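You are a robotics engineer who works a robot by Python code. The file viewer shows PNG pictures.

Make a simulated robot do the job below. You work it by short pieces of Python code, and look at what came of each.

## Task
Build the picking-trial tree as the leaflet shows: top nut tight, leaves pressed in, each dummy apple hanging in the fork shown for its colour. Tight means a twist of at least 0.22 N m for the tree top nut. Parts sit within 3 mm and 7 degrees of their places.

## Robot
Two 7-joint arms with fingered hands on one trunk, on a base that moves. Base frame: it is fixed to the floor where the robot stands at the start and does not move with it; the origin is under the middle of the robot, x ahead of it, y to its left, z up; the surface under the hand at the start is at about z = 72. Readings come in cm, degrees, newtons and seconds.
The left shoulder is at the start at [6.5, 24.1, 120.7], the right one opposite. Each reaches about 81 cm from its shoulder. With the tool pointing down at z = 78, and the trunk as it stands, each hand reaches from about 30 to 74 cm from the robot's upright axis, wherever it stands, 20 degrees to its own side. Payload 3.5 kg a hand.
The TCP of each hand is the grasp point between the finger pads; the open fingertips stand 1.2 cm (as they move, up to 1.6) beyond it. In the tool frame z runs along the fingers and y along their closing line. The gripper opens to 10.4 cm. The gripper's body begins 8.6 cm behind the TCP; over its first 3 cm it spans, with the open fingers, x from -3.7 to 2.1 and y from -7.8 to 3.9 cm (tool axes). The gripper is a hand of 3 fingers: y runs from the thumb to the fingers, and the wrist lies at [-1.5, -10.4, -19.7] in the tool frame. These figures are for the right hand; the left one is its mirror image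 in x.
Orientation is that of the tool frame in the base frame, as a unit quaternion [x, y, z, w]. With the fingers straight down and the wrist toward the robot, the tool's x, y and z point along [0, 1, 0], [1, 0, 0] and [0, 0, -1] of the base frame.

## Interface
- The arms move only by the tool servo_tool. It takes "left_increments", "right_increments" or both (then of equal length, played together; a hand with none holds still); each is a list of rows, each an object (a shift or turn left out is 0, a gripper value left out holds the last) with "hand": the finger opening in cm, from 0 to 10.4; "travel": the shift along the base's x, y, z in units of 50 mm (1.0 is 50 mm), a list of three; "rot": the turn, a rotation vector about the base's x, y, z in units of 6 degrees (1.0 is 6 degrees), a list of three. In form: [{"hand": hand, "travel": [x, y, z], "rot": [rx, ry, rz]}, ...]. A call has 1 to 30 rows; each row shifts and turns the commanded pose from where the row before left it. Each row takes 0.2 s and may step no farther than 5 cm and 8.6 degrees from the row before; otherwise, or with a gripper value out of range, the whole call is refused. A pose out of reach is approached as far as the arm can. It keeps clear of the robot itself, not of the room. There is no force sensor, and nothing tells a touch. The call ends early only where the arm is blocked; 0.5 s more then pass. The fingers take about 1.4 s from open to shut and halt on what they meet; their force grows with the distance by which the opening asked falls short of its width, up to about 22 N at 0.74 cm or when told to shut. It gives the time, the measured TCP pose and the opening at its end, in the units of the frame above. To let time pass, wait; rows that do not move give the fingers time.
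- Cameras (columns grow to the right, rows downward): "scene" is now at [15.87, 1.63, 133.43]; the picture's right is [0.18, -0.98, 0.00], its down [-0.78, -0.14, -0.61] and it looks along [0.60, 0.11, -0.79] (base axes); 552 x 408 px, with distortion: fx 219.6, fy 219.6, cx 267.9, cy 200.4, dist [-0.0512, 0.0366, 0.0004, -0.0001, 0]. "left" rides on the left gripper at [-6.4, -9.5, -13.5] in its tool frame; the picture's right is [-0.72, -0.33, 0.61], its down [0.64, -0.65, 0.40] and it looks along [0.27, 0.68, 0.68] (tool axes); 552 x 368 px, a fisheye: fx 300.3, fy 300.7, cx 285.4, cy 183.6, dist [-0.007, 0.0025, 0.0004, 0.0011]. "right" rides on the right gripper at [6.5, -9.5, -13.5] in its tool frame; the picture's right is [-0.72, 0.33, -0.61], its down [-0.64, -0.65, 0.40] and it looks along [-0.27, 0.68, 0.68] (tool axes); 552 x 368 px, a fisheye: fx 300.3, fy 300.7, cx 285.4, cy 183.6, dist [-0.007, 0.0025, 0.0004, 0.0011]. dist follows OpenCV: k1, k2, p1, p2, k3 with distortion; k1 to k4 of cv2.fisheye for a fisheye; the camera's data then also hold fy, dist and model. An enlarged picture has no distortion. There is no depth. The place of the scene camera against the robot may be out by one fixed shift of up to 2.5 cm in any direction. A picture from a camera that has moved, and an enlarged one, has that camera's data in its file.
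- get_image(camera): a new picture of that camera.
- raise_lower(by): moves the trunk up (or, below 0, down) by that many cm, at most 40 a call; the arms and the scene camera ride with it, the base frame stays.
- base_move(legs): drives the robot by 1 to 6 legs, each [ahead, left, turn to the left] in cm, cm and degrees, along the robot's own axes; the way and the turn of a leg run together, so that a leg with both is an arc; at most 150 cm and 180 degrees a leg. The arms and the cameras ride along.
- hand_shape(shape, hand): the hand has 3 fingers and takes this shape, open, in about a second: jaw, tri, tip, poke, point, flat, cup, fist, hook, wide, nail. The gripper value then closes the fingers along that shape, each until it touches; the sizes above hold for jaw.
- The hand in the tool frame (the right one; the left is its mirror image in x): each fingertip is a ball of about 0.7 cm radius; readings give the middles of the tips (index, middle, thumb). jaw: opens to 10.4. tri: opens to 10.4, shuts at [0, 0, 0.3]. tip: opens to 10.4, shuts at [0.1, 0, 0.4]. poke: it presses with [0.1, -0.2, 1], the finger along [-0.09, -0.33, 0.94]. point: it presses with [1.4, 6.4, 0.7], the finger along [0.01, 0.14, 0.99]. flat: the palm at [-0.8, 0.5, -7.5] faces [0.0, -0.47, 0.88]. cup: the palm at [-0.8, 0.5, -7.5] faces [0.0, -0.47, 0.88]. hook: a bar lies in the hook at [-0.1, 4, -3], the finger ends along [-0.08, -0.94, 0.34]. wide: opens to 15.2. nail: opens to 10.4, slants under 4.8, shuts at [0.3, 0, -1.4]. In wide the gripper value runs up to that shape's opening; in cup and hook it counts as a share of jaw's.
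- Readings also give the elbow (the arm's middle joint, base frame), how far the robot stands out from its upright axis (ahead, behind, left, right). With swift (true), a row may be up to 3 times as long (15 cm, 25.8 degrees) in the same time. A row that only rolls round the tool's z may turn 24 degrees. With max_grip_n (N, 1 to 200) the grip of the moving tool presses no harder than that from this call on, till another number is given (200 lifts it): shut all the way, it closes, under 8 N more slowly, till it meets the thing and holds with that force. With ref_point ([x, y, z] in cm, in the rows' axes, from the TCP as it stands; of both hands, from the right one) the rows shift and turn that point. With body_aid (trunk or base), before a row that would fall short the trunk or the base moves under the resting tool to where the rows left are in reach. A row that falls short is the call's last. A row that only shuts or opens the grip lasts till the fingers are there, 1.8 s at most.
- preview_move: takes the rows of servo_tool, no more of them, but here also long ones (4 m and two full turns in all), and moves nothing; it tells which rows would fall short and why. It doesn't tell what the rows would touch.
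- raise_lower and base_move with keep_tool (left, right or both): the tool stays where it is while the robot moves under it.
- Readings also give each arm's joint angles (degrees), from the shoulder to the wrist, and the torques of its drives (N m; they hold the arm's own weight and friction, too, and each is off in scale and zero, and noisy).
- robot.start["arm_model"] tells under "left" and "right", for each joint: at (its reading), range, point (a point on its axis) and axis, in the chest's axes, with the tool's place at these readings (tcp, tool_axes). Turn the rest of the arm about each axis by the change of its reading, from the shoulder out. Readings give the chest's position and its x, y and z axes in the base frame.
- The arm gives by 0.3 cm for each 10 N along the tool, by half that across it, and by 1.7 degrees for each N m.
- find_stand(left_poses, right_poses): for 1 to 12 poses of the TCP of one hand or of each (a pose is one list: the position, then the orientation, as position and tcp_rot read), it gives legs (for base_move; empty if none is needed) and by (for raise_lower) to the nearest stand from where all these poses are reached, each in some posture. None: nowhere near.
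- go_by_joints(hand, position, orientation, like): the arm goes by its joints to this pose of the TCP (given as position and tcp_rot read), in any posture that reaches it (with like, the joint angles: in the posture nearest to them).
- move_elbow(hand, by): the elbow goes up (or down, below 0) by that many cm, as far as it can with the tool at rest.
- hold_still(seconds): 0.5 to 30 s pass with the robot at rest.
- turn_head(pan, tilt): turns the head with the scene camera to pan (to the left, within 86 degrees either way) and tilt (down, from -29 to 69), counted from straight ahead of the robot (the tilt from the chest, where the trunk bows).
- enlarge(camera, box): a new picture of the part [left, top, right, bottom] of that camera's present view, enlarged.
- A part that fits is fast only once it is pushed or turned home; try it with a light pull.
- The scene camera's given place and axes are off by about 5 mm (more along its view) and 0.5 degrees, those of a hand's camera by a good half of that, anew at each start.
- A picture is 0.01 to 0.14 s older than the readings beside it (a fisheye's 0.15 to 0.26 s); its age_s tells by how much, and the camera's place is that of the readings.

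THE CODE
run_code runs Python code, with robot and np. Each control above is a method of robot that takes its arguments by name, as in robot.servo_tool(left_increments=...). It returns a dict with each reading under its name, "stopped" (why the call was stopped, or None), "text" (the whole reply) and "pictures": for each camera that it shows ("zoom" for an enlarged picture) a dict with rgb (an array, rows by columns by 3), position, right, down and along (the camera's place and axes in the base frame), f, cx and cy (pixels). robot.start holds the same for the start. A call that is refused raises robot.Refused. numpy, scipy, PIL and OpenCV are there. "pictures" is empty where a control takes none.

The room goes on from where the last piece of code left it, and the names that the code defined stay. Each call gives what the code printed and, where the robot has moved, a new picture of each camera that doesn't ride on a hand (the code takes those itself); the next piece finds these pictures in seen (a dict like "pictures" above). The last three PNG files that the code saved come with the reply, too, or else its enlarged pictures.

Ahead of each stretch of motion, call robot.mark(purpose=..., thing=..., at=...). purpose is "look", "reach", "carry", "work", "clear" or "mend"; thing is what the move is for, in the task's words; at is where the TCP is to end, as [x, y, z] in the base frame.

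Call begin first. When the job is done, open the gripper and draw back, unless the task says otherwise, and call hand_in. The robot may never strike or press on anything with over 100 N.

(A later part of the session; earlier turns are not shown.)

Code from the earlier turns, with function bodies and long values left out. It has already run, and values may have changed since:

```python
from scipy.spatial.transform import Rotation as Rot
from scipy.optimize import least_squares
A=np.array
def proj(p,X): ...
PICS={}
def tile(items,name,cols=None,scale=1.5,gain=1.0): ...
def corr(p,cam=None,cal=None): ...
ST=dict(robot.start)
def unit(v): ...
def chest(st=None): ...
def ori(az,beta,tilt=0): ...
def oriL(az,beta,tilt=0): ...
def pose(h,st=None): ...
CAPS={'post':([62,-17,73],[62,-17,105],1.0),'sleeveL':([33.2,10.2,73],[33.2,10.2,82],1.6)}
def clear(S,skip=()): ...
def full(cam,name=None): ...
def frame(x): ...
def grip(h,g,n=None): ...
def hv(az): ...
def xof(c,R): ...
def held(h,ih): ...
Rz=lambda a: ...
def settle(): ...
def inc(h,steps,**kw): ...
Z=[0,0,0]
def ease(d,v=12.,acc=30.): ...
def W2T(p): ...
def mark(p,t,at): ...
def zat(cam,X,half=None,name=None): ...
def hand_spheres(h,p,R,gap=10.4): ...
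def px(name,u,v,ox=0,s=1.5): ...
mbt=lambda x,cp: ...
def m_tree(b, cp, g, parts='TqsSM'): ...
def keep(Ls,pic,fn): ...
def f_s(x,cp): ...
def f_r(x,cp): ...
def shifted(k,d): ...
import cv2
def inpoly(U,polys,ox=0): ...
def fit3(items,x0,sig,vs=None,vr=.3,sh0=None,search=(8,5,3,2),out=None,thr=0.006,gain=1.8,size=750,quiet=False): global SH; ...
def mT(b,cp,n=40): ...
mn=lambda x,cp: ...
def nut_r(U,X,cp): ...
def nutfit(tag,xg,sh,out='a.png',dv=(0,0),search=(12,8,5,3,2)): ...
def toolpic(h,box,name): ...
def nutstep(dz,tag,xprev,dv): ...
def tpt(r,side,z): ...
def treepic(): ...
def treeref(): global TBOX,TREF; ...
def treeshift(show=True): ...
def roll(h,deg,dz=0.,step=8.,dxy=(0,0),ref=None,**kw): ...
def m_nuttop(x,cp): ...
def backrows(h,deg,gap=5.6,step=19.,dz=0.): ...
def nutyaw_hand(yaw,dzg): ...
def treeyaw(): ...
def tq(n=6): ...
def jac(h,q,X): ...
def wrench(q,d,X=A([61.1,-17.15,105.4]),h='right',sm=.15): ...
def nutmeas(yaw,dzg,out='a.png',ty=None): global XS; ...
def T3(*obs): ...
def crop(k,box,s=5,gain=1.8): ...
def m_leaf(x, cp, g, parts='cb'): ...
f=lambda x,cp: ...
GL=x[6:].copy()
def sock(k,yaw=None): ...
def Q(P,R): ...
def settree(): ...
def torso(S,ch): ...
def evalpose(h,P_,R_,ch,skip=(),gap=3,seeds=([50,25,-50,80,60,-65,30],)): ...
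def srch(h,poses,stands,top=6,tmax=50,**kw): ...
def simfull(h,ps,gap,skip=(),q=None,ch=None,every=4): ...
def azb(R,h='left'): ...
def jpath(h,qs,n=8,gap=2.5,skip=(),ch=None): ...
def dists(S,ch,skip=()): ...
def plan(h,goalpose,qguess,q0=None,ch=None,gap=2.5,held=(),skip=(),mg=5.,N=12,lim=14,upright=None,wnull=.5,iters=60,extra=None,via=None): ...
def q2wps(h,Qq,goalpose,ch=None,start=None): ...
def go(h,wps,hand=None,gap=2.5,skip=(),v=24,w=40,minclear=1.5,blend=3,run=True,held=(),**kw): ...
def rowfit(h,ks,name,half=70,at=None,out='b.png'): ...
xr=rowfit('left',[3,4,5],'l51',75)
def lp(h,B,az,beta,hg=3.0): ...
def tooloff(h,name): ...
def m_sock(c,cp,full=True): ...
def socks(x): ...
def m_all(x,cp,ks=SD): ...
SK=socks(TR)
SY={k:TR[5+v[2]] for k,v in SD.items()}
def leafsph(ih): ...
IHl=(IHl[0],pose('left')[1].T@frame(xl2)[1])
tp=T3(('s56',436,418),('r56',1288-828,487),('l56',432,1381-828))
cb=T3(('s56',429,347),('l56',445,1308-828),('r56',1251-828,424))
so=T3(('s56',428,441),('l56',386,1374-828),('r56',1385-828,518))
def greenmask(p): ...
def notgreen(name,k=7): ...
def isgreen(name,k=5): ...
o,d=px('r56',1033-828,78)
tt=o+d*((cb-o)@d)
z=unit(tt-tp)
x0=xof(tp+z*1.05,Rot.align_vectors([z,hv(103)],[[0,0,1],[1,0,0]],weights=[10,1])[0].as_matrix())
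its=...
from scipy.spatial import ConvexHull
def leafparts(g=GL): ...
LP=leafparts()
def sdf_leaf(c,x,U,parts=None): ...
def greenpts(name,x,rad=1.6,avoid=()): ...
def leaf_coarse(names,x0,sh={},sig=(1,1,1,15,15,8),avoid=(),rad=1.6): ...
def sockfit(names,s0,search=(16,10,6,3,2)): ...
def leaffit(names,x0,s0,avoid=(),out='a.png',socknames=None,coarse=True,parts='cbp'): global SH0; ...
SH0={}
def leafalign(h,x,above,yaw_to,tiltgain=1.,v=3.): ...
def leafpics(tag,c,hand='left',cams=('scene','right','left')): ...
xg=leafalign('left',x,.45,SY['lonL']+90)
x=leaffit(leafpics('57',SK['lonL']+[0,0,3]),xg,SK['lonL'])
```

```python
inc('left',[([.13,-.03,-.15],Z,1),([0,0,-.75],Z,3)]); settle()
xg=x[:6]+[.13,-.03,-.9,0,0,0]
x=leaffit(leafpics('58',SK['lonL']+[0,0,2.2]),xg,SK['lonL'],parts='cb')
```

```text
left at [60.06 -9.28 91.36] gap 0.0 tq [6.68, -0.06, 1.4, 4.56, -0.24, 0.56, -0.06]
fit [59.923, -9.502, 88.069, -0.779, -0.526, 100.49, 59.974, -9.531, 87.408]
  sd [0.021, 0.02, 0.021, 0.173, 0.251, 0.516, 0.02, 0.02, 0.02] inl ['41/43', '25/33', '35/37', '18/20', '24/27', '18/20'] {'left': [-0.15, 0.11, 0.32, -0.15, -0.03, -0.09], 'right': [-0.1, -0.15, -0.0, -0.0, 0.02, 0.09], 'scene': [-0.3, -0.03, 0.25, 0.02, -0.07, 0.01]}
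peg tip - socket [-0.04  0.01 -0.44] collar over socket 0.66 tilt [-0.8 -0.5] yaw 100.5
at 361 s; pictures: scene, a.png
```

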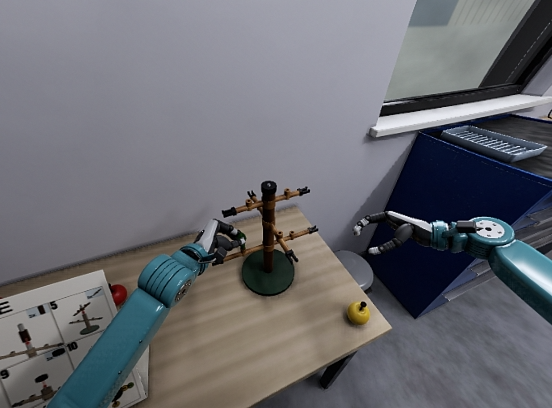

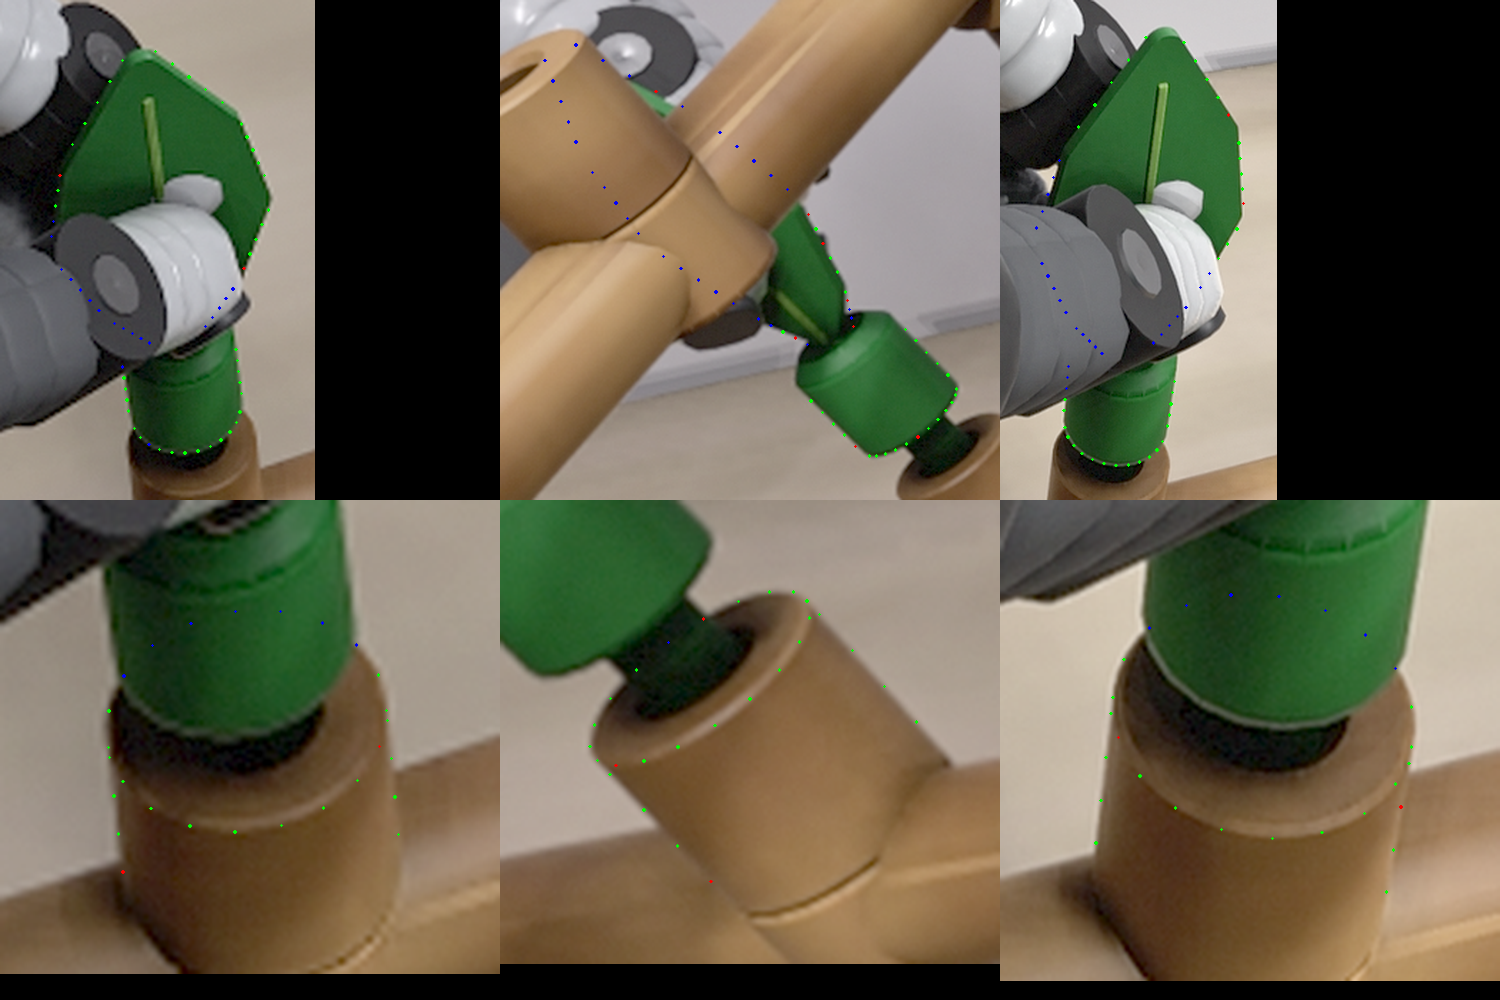

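```python
mark('work','leaf',pose('left')[0]-[0,0,1])
tb=A(ST['left_joint torques'])
inc('left',[([.02,0,-.6],[0,0,2],2),([0,0,-.45],Z,2)]); settle()
wrench(ST['left_joint angles'],A(ST['left_joint torques'])-tb,X=SK['lonL']+[0,0,3],h='left',sm=.1); print(ST['left_fingertips'])
xg=x[:6]+[0,0,-.6,0,0,2]
x=leaffit(leafpics('59',SK['lonL']+[0,0,2.2]),xg,SK['lonL'],parts='cb')
```

```text
left at [60.01 -9.31 90.73] gap 0.0 tq [4.84, 0.46, 0.48, 2.73, -0.12, -0.34, -0.24]
[ 1.41 -2.01 -4.66  0.03 -0.03  0.05] [2.02 1.56 1.08 0.09 0.09 0.21]
[[-0.59, 0.32, 0.37], [1.15, 0.17, 0.34], [-0.08, -0.79, 0.21]]
fit [59.972, -9.518, 87.31, 0.254, 0.473, 102.165, 59.972, -9.53, 87.41]
  sd [0.021, 0.021, 0.022, 0.178, 0.224, 0.441, 0.02, 0.02, 0.02] inl ['27/39', '30/34', '31/33', '21/24', '12/15', '16/23'] {'left': [-0.06, 0.08, 0.17, 0.03, -0.16, -0.0], 'right': [-0.19, -0.35, 0.05, 0.1, 0.18, 0.07], 'scene': [-0.48, -0.02, 0.37, -0.05, -0.05, -0.07]}
peg tip - socket [-0.01  0.02 -1.2 ] collar over socket -0.1 tilt [0.3 0.5] yaw 102.2
at 363 s; pictures: scene, a.png
```

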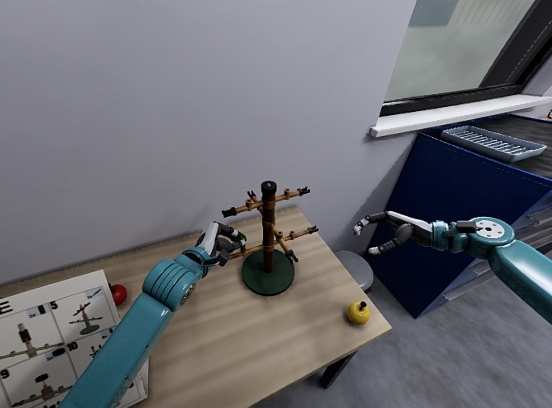

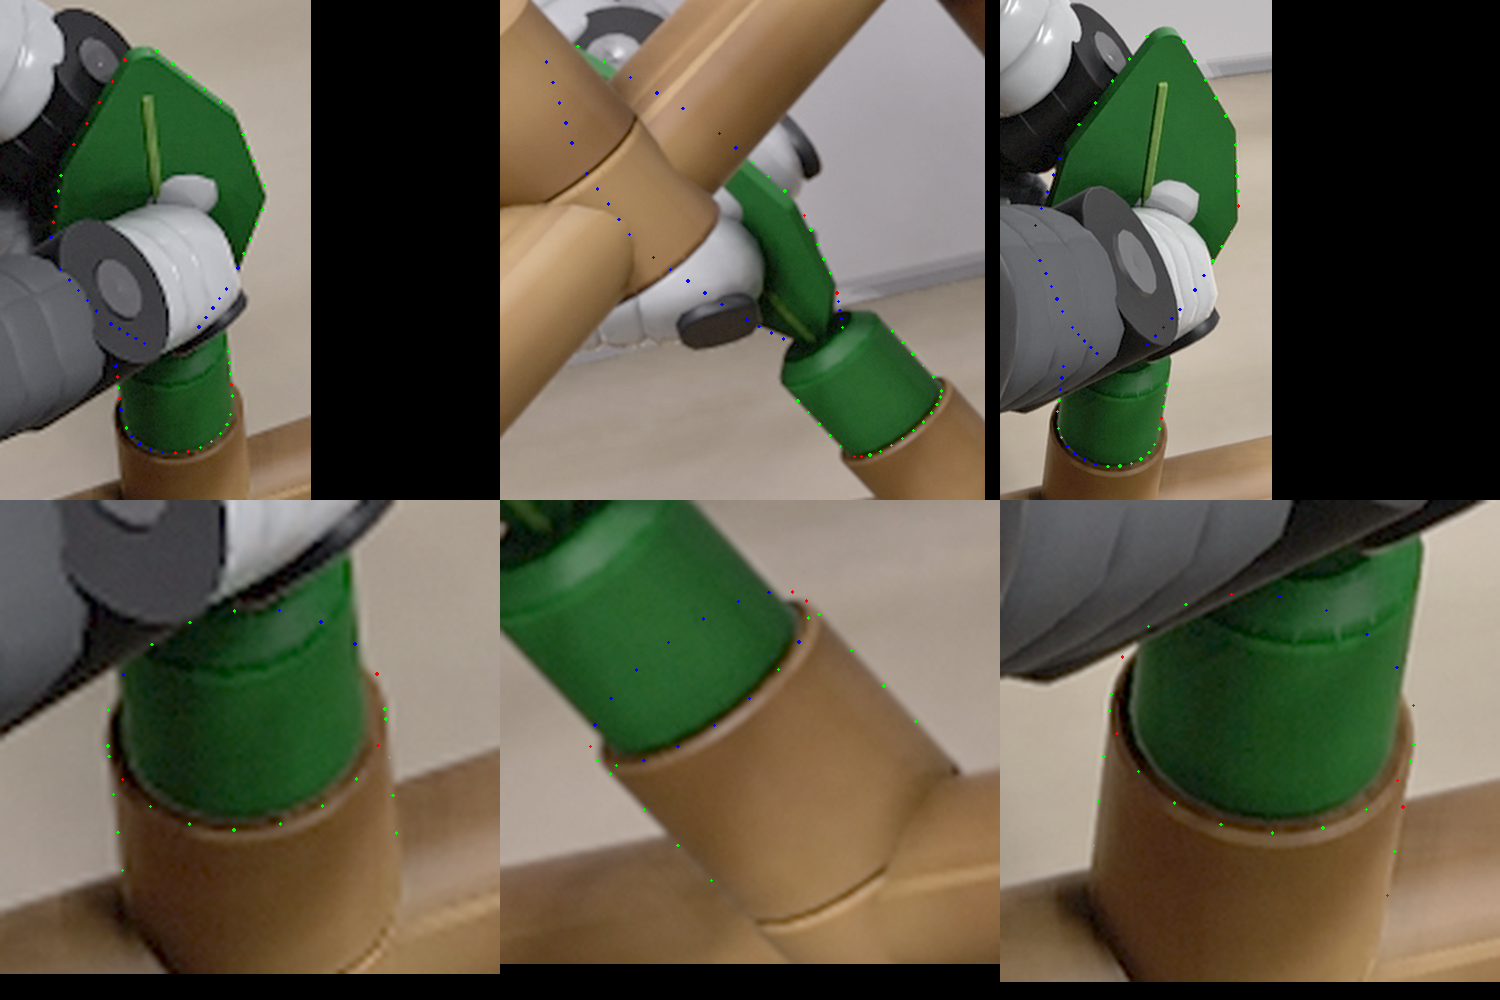

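```python
inc('left',[([0,0,-.35],Z,2)])
wrench(ST['left_joint angles'],A(ST['left_joint torques'])-tb,X=SK['lonL']+[0,0,3],h='left',sm=.1)
pa=zat('right',SK['lonL']+[0,0,.5],24)
inc('left',[([0,0,.95],Z,3)]); settle()
wrench(ST['left_joint angles'],A(ST['left_joint torques'])-tb,X=SK['lonL']+[0,0,3],h='left',sm=.1)
pb=zat('right',SK['lonL']+[0,0,.5],24)
x=leaffit(leafpics('60',SK['lonL']+[0,0,2.2]),x[:6],SK['lonL'],parts='cb',out='b.png')
tile([pa,pb],'a.png',gain=1.6)
```

```text
left at [59.99 -9.3  90.69] gap 0.0 tq [2.85, 1.8, 0.27, 1.02, -0.16, -0.96, -0.35]
[ 2.21 -2.   -8.5   0.   -0.05  0.12] [2.02 1.56 1.08 0.09 0.09 0.21]
left at [59.91 -9.38 90.82] gap 0.0 tq [8.19, -0.3, 1.87, 5.72, -0.32, 0.76, -0.05]
[ 1.23 -0.58  3.58  0.02 -0.04  0.11] [1.98 1.53 1.09 0.09 0.09 0.2 ]
fit [59.951, -9.499, 87.287, -1.856, 0.713, 100.782, 59.971, -9.531, 87.411]
  sd [0.021, 0.02, 0.022, 0.175, 0.259, 0.611, 0.02, 0.02, 0.02] inl ['31/41', '18/26', '26/33', '17/22', '17/20', '16/22'] {'left': [-0.11, 0.05, 0.18, -0.02, -0.14, -0.06], 'right': [-0.14, -0.42, 0.12, 0.18, 0.33, 0.08], 'scene': [-0.4, -0.03, 0.27, -0.02, -0.18, -0.02]}
peg tip - socket [-0.03 -0.   -1.22] collar over socket -0.12 tilt [-1.9  0.7] yaw 100.8
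at 365 s; pictures: scene, b.png, a.png
```

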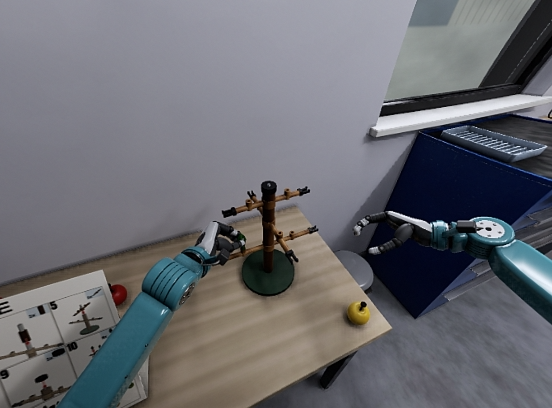

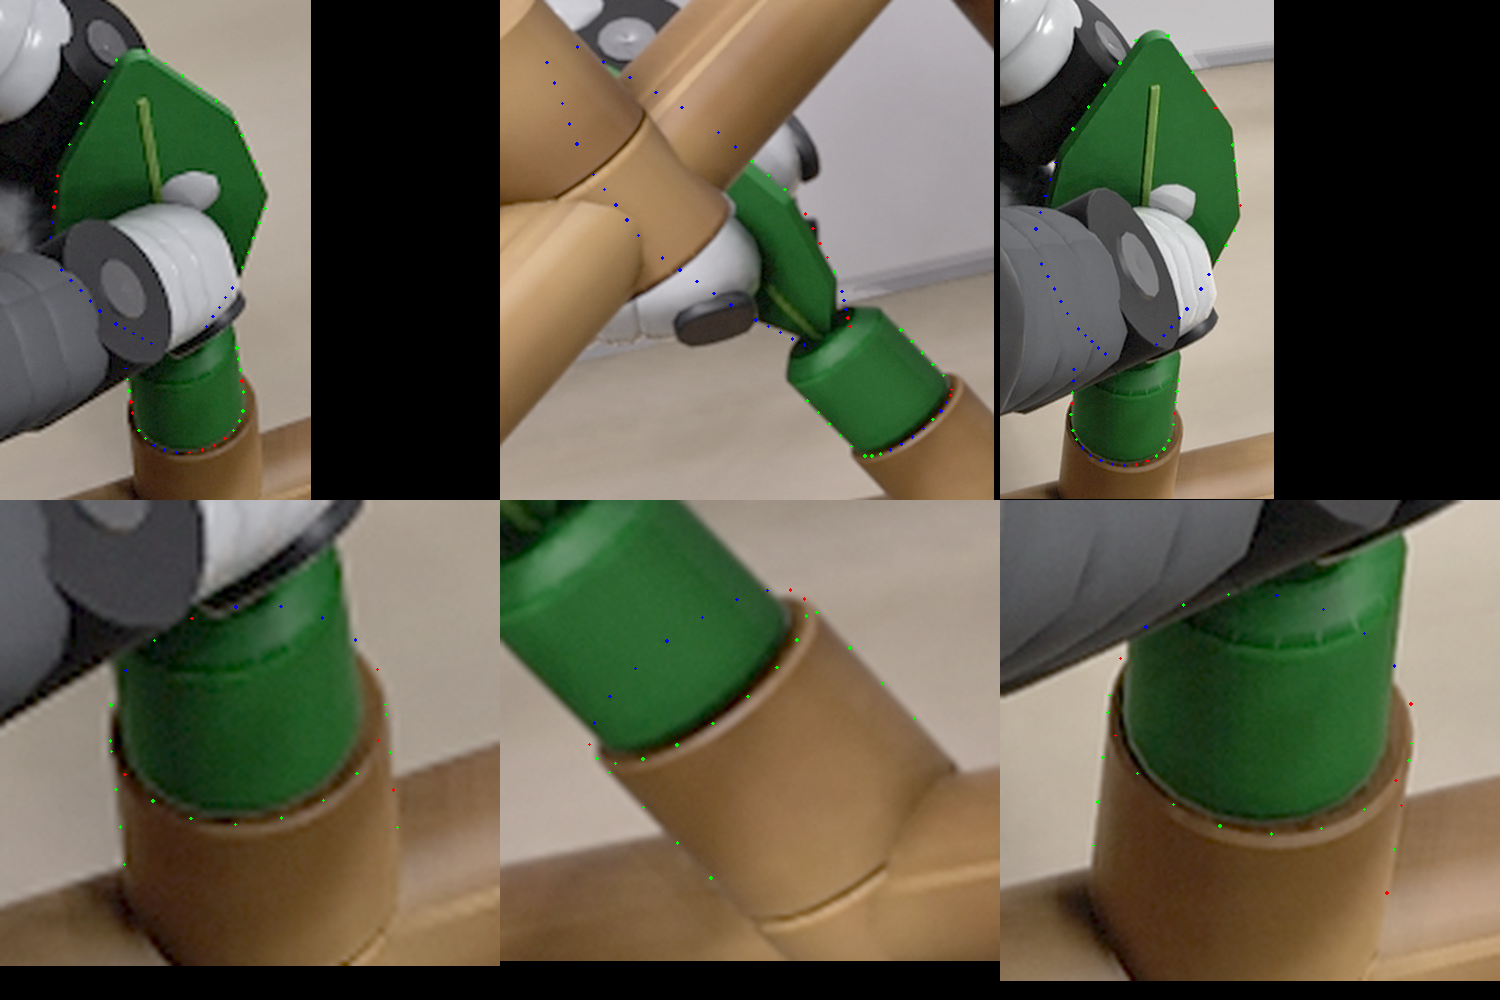

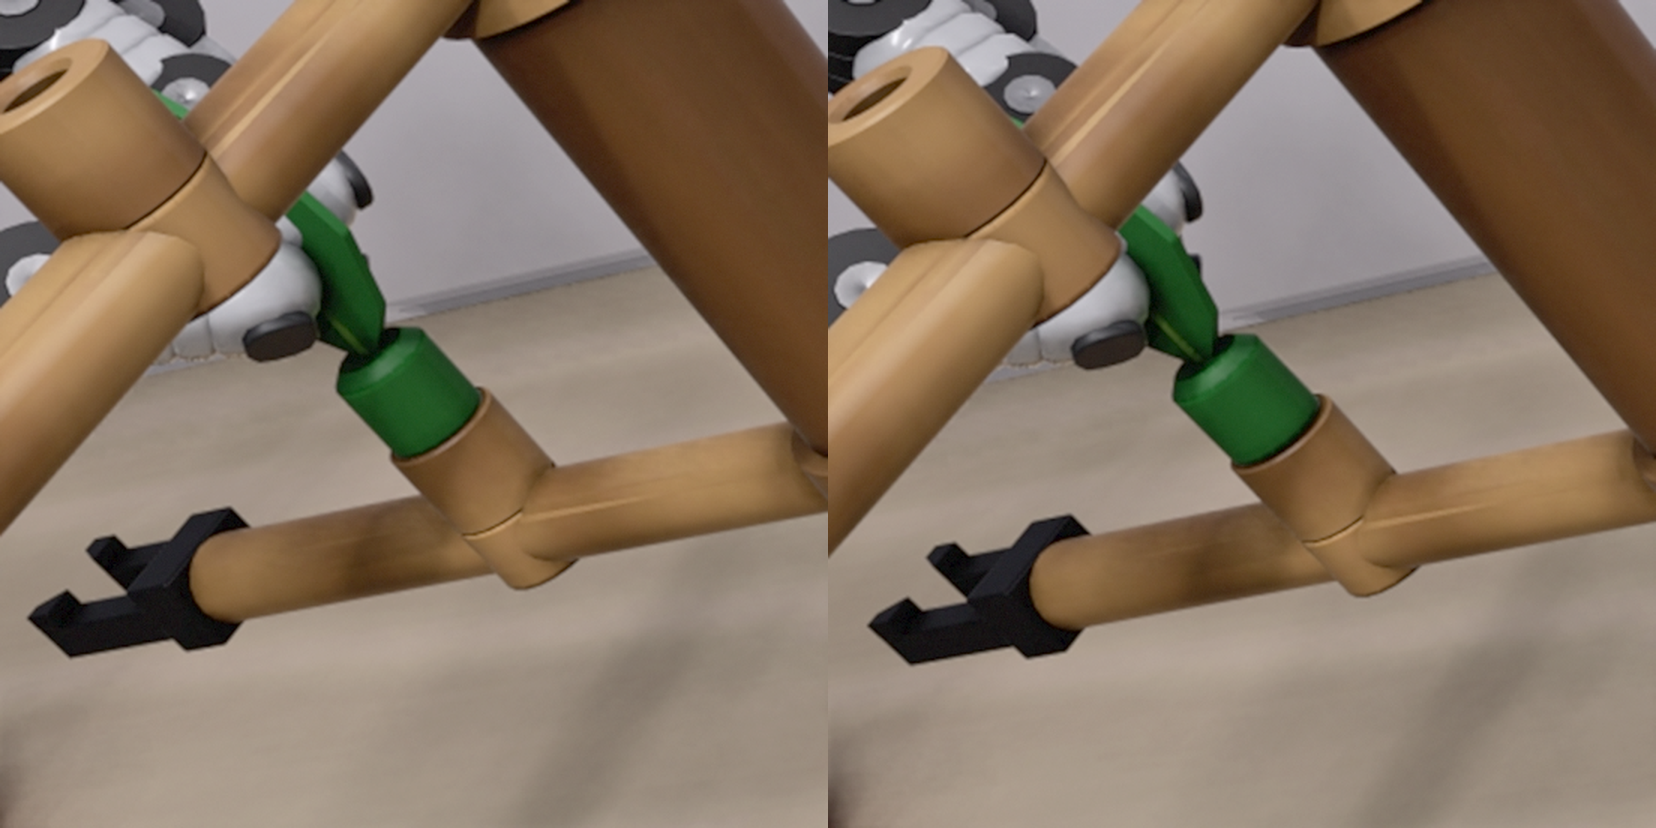

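```python
inc('left',[([0,0,.22],Z,1)]); settle()
wrench(ST['left_joint angles'],A(ST['left_joint torques'])-tb,X=SK['lonL']+[0,0,3],h='left',sm=.1)
pc_=zat('right',SK['lonL']+[0,0,.5],24); pd=zat('left',SK['lonL']+[0,0,1.5],45)
tile([pb,pc_,pd],'a.png',gain=1.6,cols=3,scale=1.15)
```

```text
left at [60.08 -9.21 90.88] gap 0.0 tq [10.86, -1.35, 2.47, 8.0, -0.42, 1.86, 0.16]
[ 1.33 -0.64  7.12  0.03 -0.02  0.07] [1.96 1.52 1.09 0.09 0.09 0.2 ]
at 366 s; pictures: scene, a.png
```

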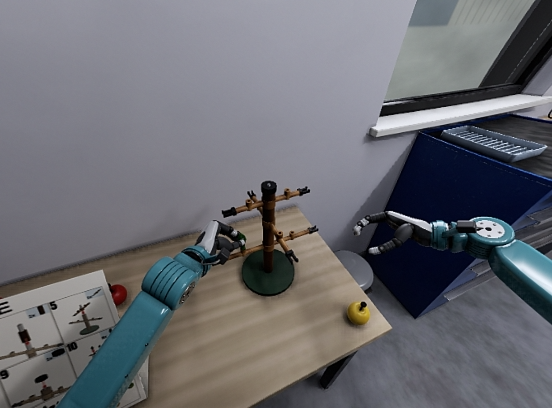

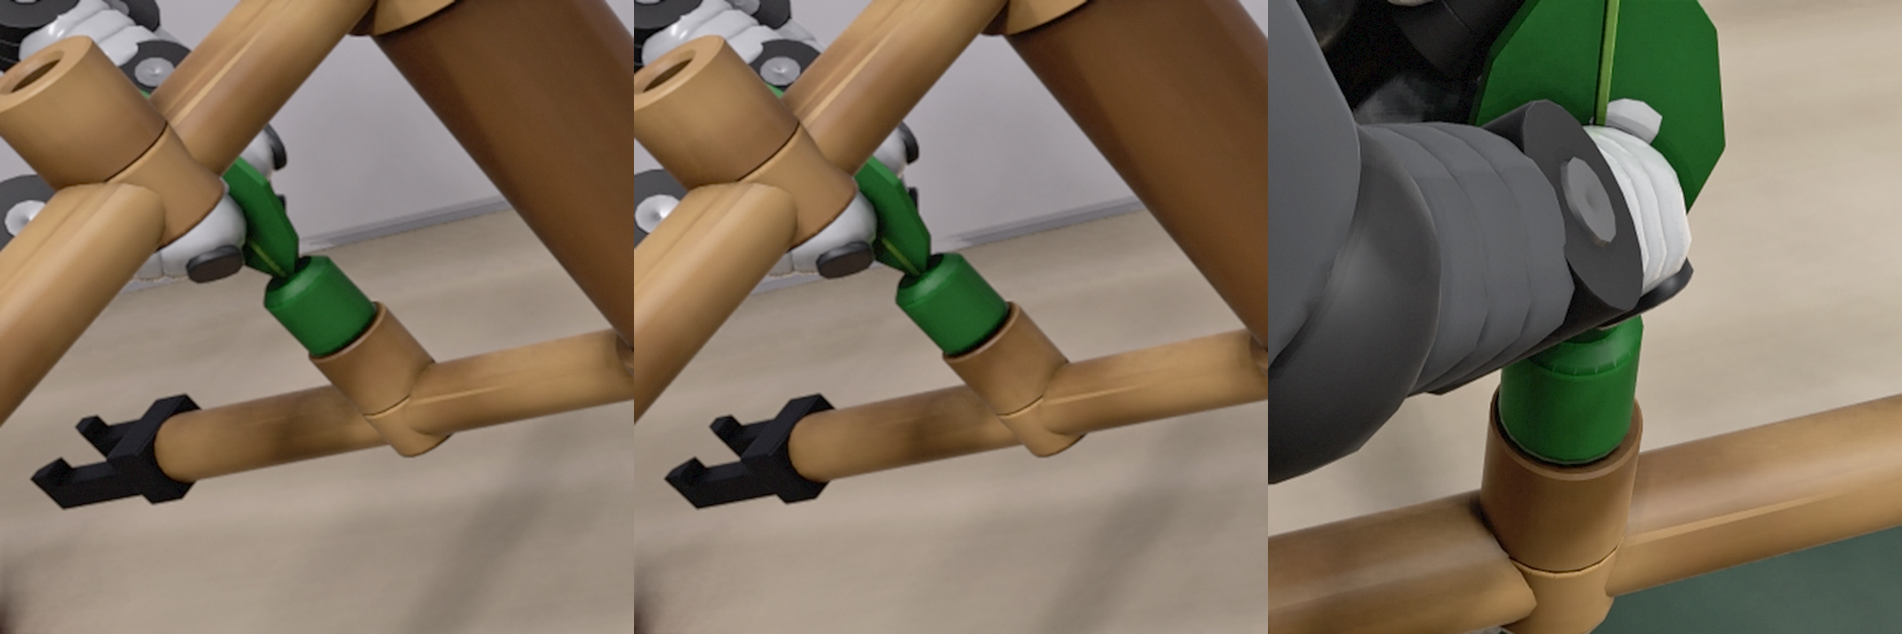

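```python
mark('clear','leaf',SK['lonL']+[-1,8,7])
inc('left',[([0,0,-.5],Z,1)])
p,R=pose('left'); NL=R.T@hv(12.); print('blade normal in tool',NL.round(3),'pinch point',(R.T@(SK['lonL']+[0,0,3.0]-p-SH0['left'])).round(2),'up',(R.T@[0,0,1]).round(3))
grip('left',3.0,15)
u=hv(SY['lonL']+90); inc('left',ease(u*5+[0,0,1.5],12)); settle()
x=leaffit(leafpics('61',SK['lonL']+[0,0,2.6]),[*SK['lonL'],0,0,102],SK['lonL'],parts='cb',out='a.png')
DONE={'lonL':x[:6].copy()}; CAPS['LlonL']=(SK['lonL']+[0,0,1],SK['lonL']+[0,0,5],1.1)
```

```text
left at [60.08 -9.26 90.97] gap 0.0 tq [6.13, 0.99, 1.69, 3.8, -0.29, 0.26, -0.14]
blade normal in tool [0.11 0.98 0.16] pinch point [ 0.34 -0.22  0.69] up [-0.75  0.19 -0.64]
gap 3.04 [[-0.61, 2.13, 0.39], [1.11, 2.18, 0.45], [-0.01, -2.44, 0.29]] p [60.05 -9.34 90.5 ]
left at [59.09 -4.41 92.09] gap 3.0 tq [6.79, 1.82, 2.36, 5.64, -0.17, 0.77, -0.06]
fit [59.944, -9.501, 87.415, -0.949, -0.377, 101.252, 59.97, -9.532, 87.414]
  sd [0.021, 0.021, 0.022, 0.181, 0.203, 0.33, 0.02, 0.02, 0.02] inl ['53/62', '36/42', '49/61', '18/20', '11/19', '16/20'] {'left': [-0.09, 0.16, 0.09, -0.24, -0.03, -0.06], 'right': [-0.15, -0.41, 0.05, 0.05, 0.08, 0.04], 'scene': [-0.29, -0.03, 0.1, 0.07, -0.24, 0.01]}
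peg tip - socket [-0.02  0.01 -1.1 ] collar over socket 0.0 tilt [-0.9 -0.4] yaw 101.3
at 370 s; pictures: scene, a.png
```

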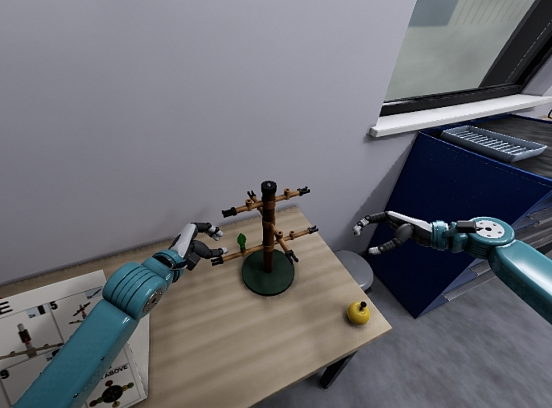

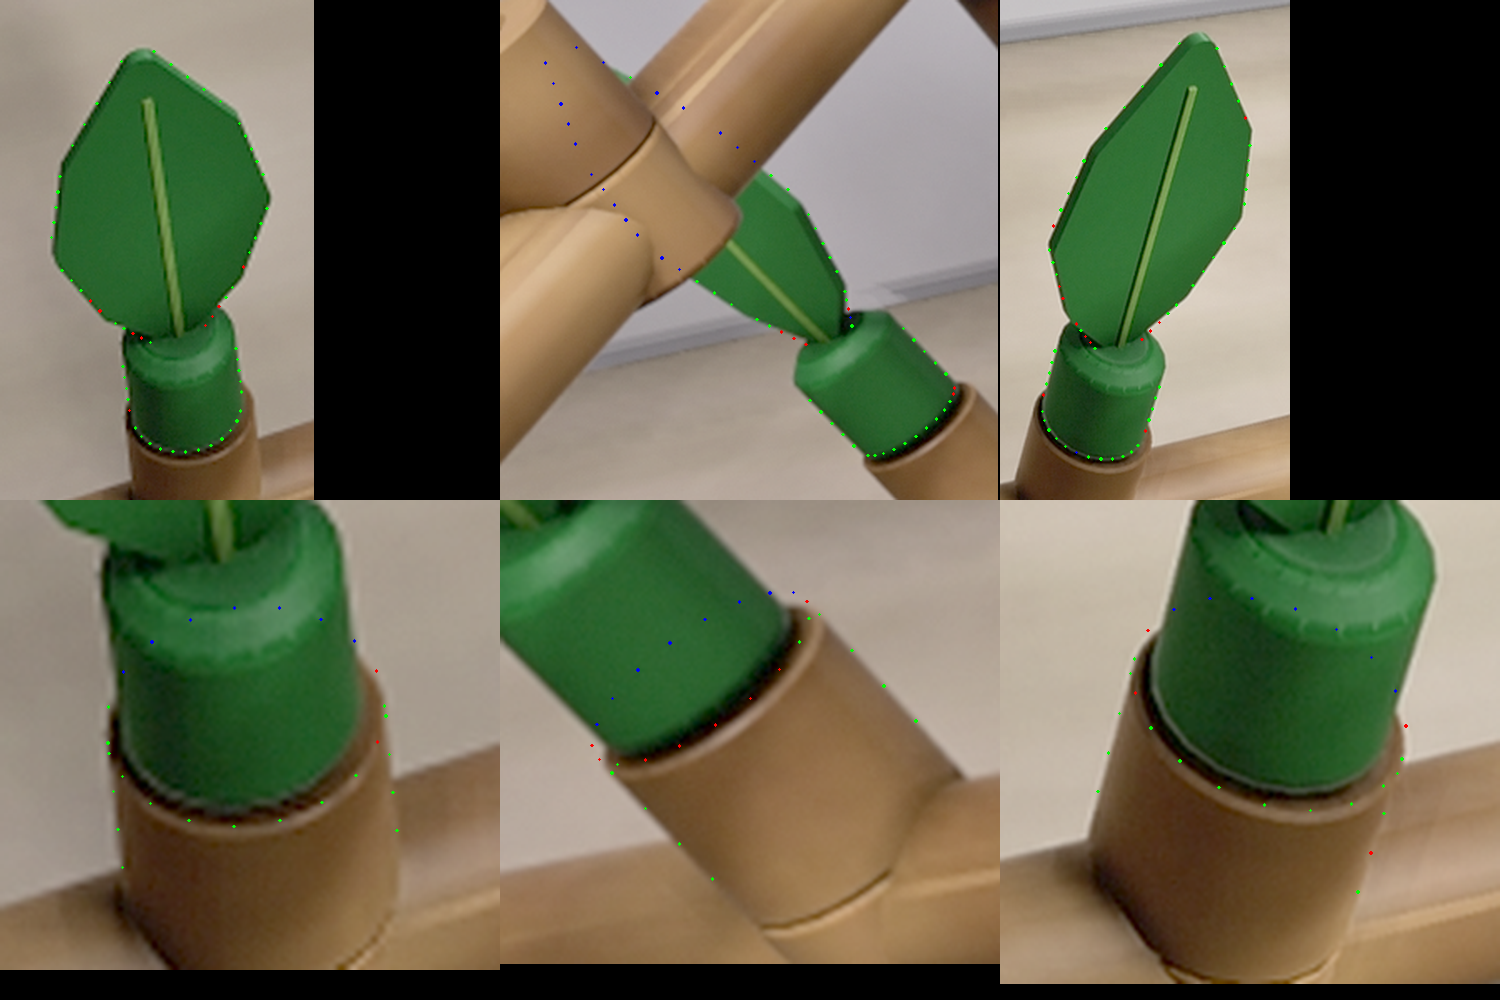

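```python
mark('work','leaf',SK['lonL']+[0,0,3.2])
p,R=pose('left'); tgt=SK['lonL']+[0,0,3.1]-R@A([.3,-.2,.45])-SH0['left']
inc('left',ease(tgt-p,12)); grip('left',0,15); tb=A(ST['left_joint torques'])
inc('left',[([0,0,-.7],Z,2)])
wrench(ST['left_joint angles'],A(ST['left_joint torques'])-tb,X=SK['lonL']+[0,0,3],h='left',sm=.1)
pa=zat('right',SK['lonL']+[0,0,.5],18)
mark('clear','leaf',SK['lonL']+[-1,8,7])
inc('left',[([0,0,.3],Z,1)]); grip('left',3.0,15)
inc('left',ease(u*5+[0,0,1.5],12)); settle()
pb=zat('right',SK['lonL']+[0,0,.5],18)
x=leaffit(leafpics('62',SK['lonL']+[0,0,2.6]),[*SK['lonL'],0,0,102],SK['lonL'],parts='cb',out='b.png')
tile([pa,pb],'a.png',gain=1.6)
```

```text
left at [60.01 -9.47 91.03] gap 3.0 tq [7.81, -0.32, 1.62, 5.75, -0.31, 0.85, 0.03]
gap 0.0 [[-0.62, 0.42, 0.34], [1.06, 0.32, 0.37], [0.05, -0.92, 0.29]] p [60.01 -9.48 91.01]
left at [60.09 -9.56 90.71] gap 0.0 tq [4.6, 1.01, 0.62, 2.54, -0.04, -0.55, -0.27]
[-1.05  0.31 -6.99 -0.01  0.02 -0.07] [2.01 1.54 1.09 0.09 0.09 0.2 ]
left at [60.09 -9.6  90.76] gap 0.0 tq [7.18, 0.31, 0.96, 4.54, 0.07, 0.28, -0.12]
gap 2.83 [[-0.62, 2.16, 0.46], [1.13, 2.2, 0.35], [-0.02, -2.27, 0.29]] p [60.05 -9.6  90.56]
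left at [58.72 -4.76 92.12] gap 2.83 tq [6.98, 1.81, 1.98, 5.23, -0.14, 0.93, -0.03]
fit [59.959, -9.528, 87.317, 0.28, -0.333, 101.253, 59.97, -9.531, 87.413]
  sd [0.021, 0.02, 0.022, 0.178, 0.198, 0.301, 0.02, 0.02, 0.02] inl ['48/60', '37/44', '48/58', '15/19', '11/15', '14/20'] {'left': [-0.09, 0.02, -0.03, -0.2, -0.07, -0.05], 'right': [-0.11, -0.32, 0.05, 0.1, 0.07, 0.02], 'scene': [-0.23, -0.02, 0.02, 0.09, -0.13, 0.02]}
peg tip - socket [-0.    0.01 -1.2 ] collar over socket -0.1 tilt [ 0.3 -0.3] yaw 101.3
at 378 s; pictures: scene, b.png, a.png
```

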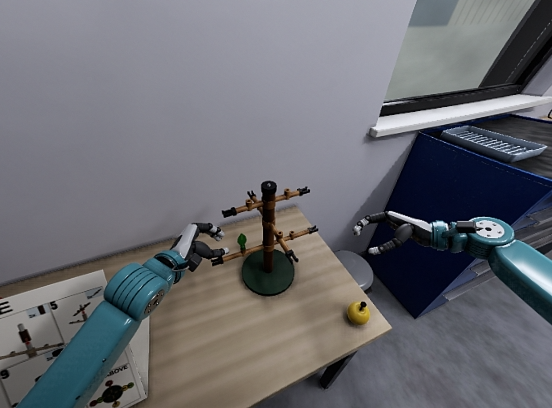

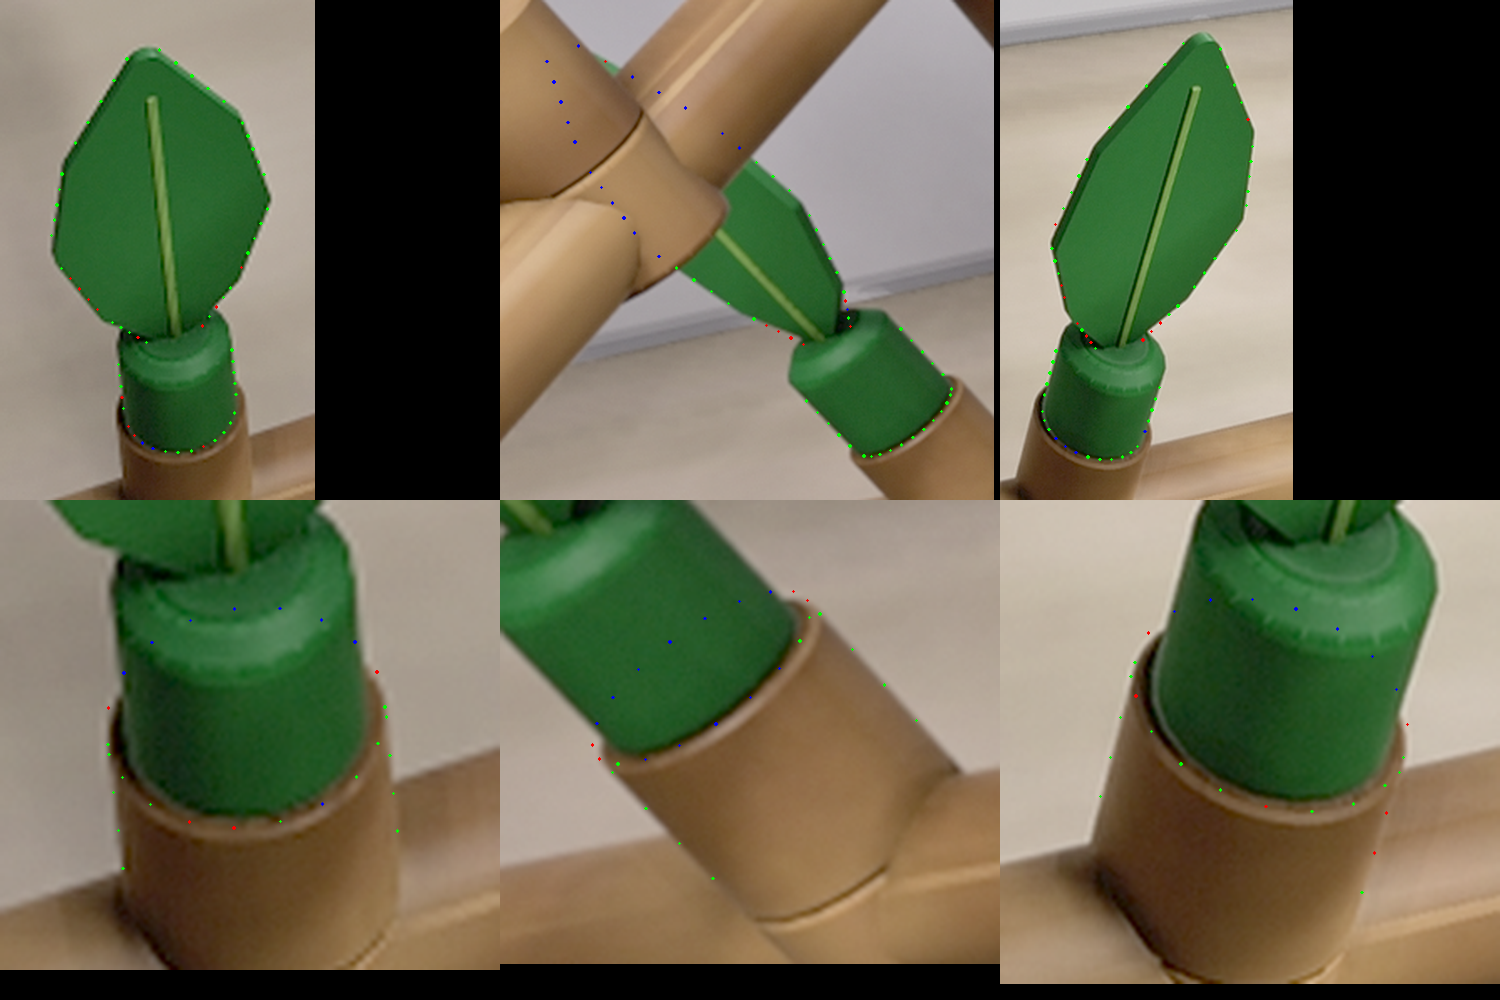

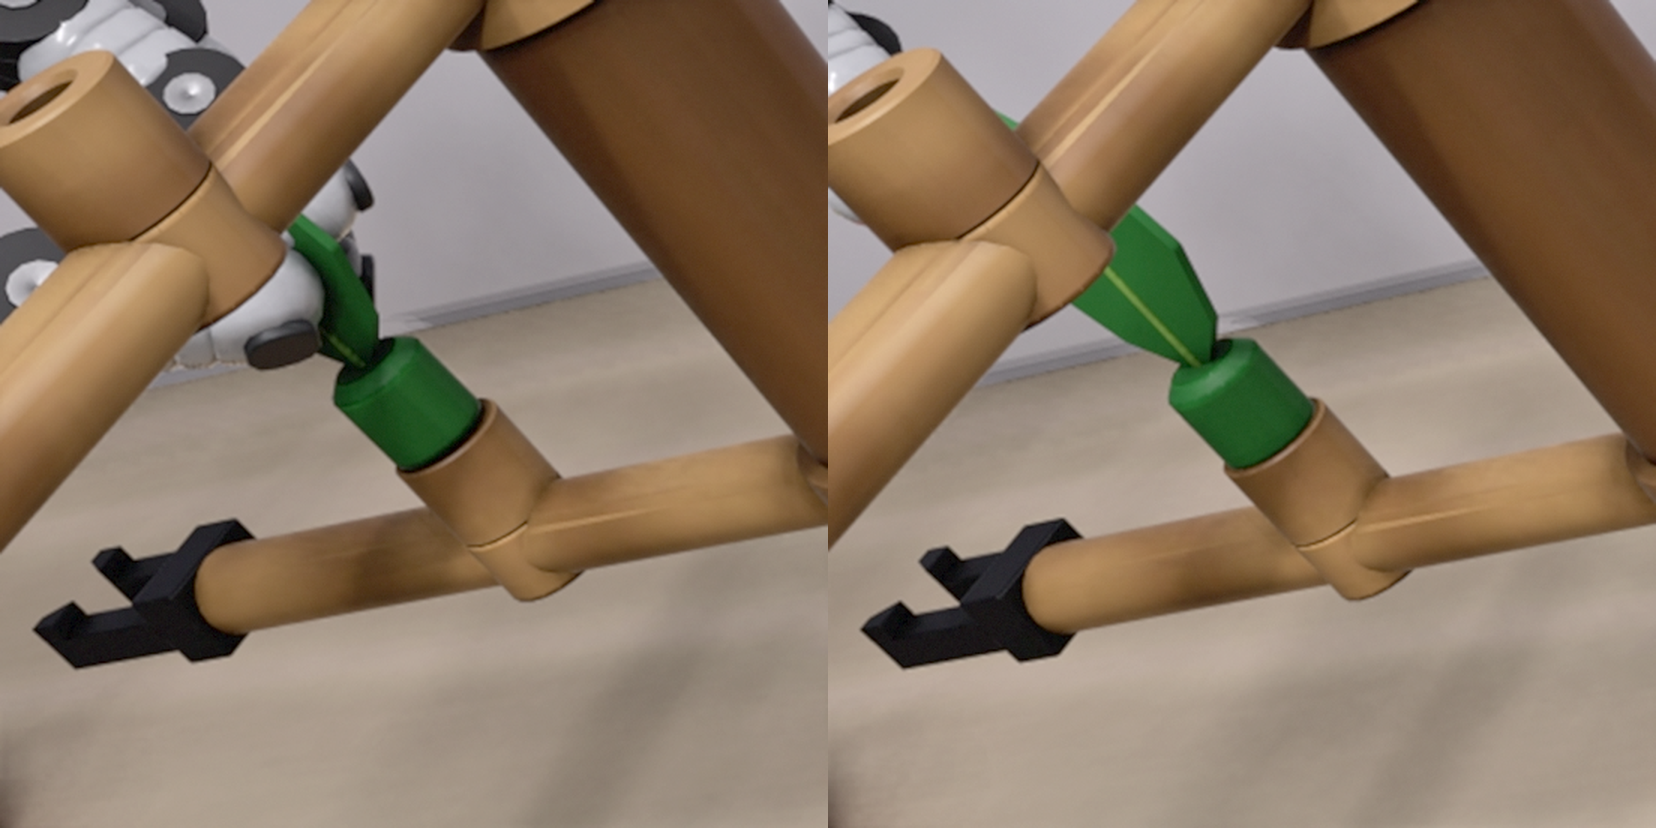

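```python
def lp2(h,B,az,beta,hg=3.0):
    s=1 if h=='right' else -1; n=unit(A([-.07*s,.985,.16])); Qr=Rot.align_vectors([[0,1,0]],[n])[0].as_matrix()
    R=(ori if h=='right' else oriL)(az,beta)@Qr
    return A(B,float)+[0,0,hg]-R@A([-.27*s,-.22,.37]),R
LV=[xr[:3]+hv(xr[3])*4.0*(k-5)+[0,-.04,0] for k in range(6)]; RY=xr[3]
ch=chest()
for nm,G_ in (('pick4',lp2('left',LV[4],RY-180,85,3.2)),('midF',lp2('left',SK['midF']+[0,0,2],SY['midF']+180,85,3.2)),('midN',lp2('left',SK['midN']+[0,0,2],SY['midN']+180,92,3.2)),('topR',lp2('left',SK['topR']+[0,0,2],SY['topR']-90,75,3.2)),('topL',lp2('left',SK['topL']+[0,0,2],SY['topL']-90,55))):
    print(nm,evalpose('left',*G_,ch,skip=('table',),gap=3,seeds=([50,25,-50,80,60,-65,30],[20,60,-20,70,60,-80,0])),{k:v for k,v in clear(hand_spheres('left',*G_,3)).items() if v<3})
Gp=lp2('left',LV[4],RY-180,85,3.2); G=(Gp[0]+[0,0,5.5],Gp[1])
Qq=plan('left',G,[-38,5,75,118,71,-75,-35],gap=3,via=[[13,48,10,120,96,-74,3],[-16,34,48,106,123,-97,-29]],N=12); jw=q2wps('left',Qq,G)
for q,(p,R) in zip(Qq[1:],jw): print(q.round(0),W2T(p).round(0),azb(R))
go('left',jw,gap=3,run=False)
```

```text
pick4 (1.6, [2.0, -1.0, 104.0, 105.0, 54.0, -101.0, -72.0], [16.0, 16.0, 90.0], 14, {'lf3': 3.4, 'lf4': 1.6}) {'lf3': 2.0, 'lf4': -0.0, 'rack': 2.6}
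midF (4.2, [75.0, -4.0, -15.0, 47.0, 53.0, -87.0, -46.0], [44.0, -1.0, 111.0], 19, {'post': 4.2, 'brT': 4.8}) {}
midN (4.0, [52.0, -9.0, -19.0, 94.0, 40.0, -100.0, -29.0], [38.0, -1.0, 101.0], 14, {'post': 4.0, 'brT': 4.6}) {}
topR (5.6, [92.0, -1.0, -72.0, 81.0, 32.0, -98.0, 94.0], [45.0, -1.0, 118.0], 17, {'post': 5.6}) {}
topL (6.9, [77.0, 25.0, -64.0, 118.0, 25.0, -94.0, 107.0], [47.0, 13.0, 111.0], 21, {}) {}
plan cost 16.8 t 3.2 min clear [2.9, 5.1, 4.9, 5.0, 5.0, 5.0, 4.9, 5.3, 5.3, 5.2, 5.4, 5.3, 2.1]
[ 18.  29. -19. 126.  29. -64.  73.] [ 54. -14.  94.] (-93, 41, -2)
[ 20.  37. -13. 129.  50. -72.  70.] [ 52. -11.  97.] (-100, 41, -11)
[ 19.  45.  -6. 130.  69. -76.  62.] [49. -7. 99.] (-109, 40, -15)
[ 14.  50.   3. 130.  84. -79.  51.] [ 46.  -3. 100.] (-119, 41, -15)
[  7.  52.  14. 130.  94. -83.  36.] [ 44.   1. 101.] (-129, 44, -12)
[ -2.  51.  26. 130.  99. -89.  21.] [ 42.   6. 100.] (-136, 49, -7)
[-11.  45.  38. 128. 101. -94.   6.] [41. 10. 99.] (-139, 52, -4)
[-20.  37.  50. 126. 100. -98.  -7.] [40. 15. 96.] (-136, 56, 0)
[-26.  28.  60. 123.  96. -98. -19.] [39. 21. 93.] (-128, 60, 2)
[-31.  18.  69. 120.  91. -94. -30.] [37. 27. 89.] (-117, 66, 4)
[-32.   8.  76. 117.  84. -86. -40.] [35. 33. 86.] (-104, 73, 7)
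[-31.   0.  81. 114.  78. -76. -50.] [33. 39. 83.] (-93, 79, 10)
rows 21 err 0.01 margin 14 q [-35.   1.  78. 114.  80. -72. -49.] {'leaflet': 4.7, 'brL': 4.4, 'lf3': 3.2, 'lf4': 2.1, 'LlonL': 3.0} every row is in reach
at 378 s; pictures: scene
```

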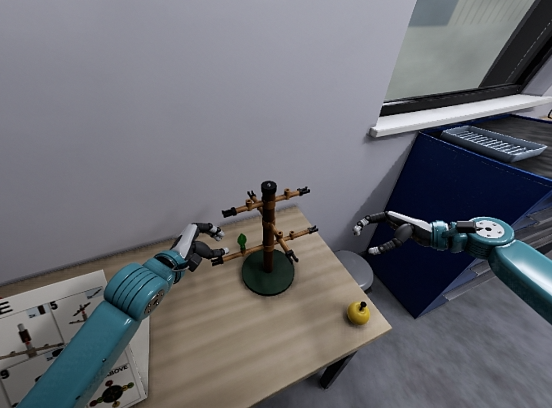

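```python
mark('reach','leaf',Gp[0])
go('left',jw,hand=3.0,gap=3); settle()
xr2=rowfit('left',[2,3,4],'l63',75)
```

```text
rows 21 err 0.01 margin 14 q [-35.   1.  78. 114.  80. -72. -49.] {'leaflet': 4.7, 'brL': 4.4, 'lf3': 3.2, 'lf4': 2.1, 'LlonL': 3.0} every row is in reach
left at [32.74 39.13 82.64] err [0.03 0.07 0.08] [-0.3 -0.3  0.1] gap 2.83 q [-34.   1.  79. 114.  80. -72. -49.] t 382.6
fit [23.663, 45.226, 73.591, 102.011]
  sd [0.009, 0.004, 0.015, 0.064] inl ['140/175'] {'left': [-0.0, 0.0, -0.0, 0.0, -0.0, 0.0]}
off the nominal [ 0.04 -0.02  0.16]
at 383 s; pictures: scene, b.png
```

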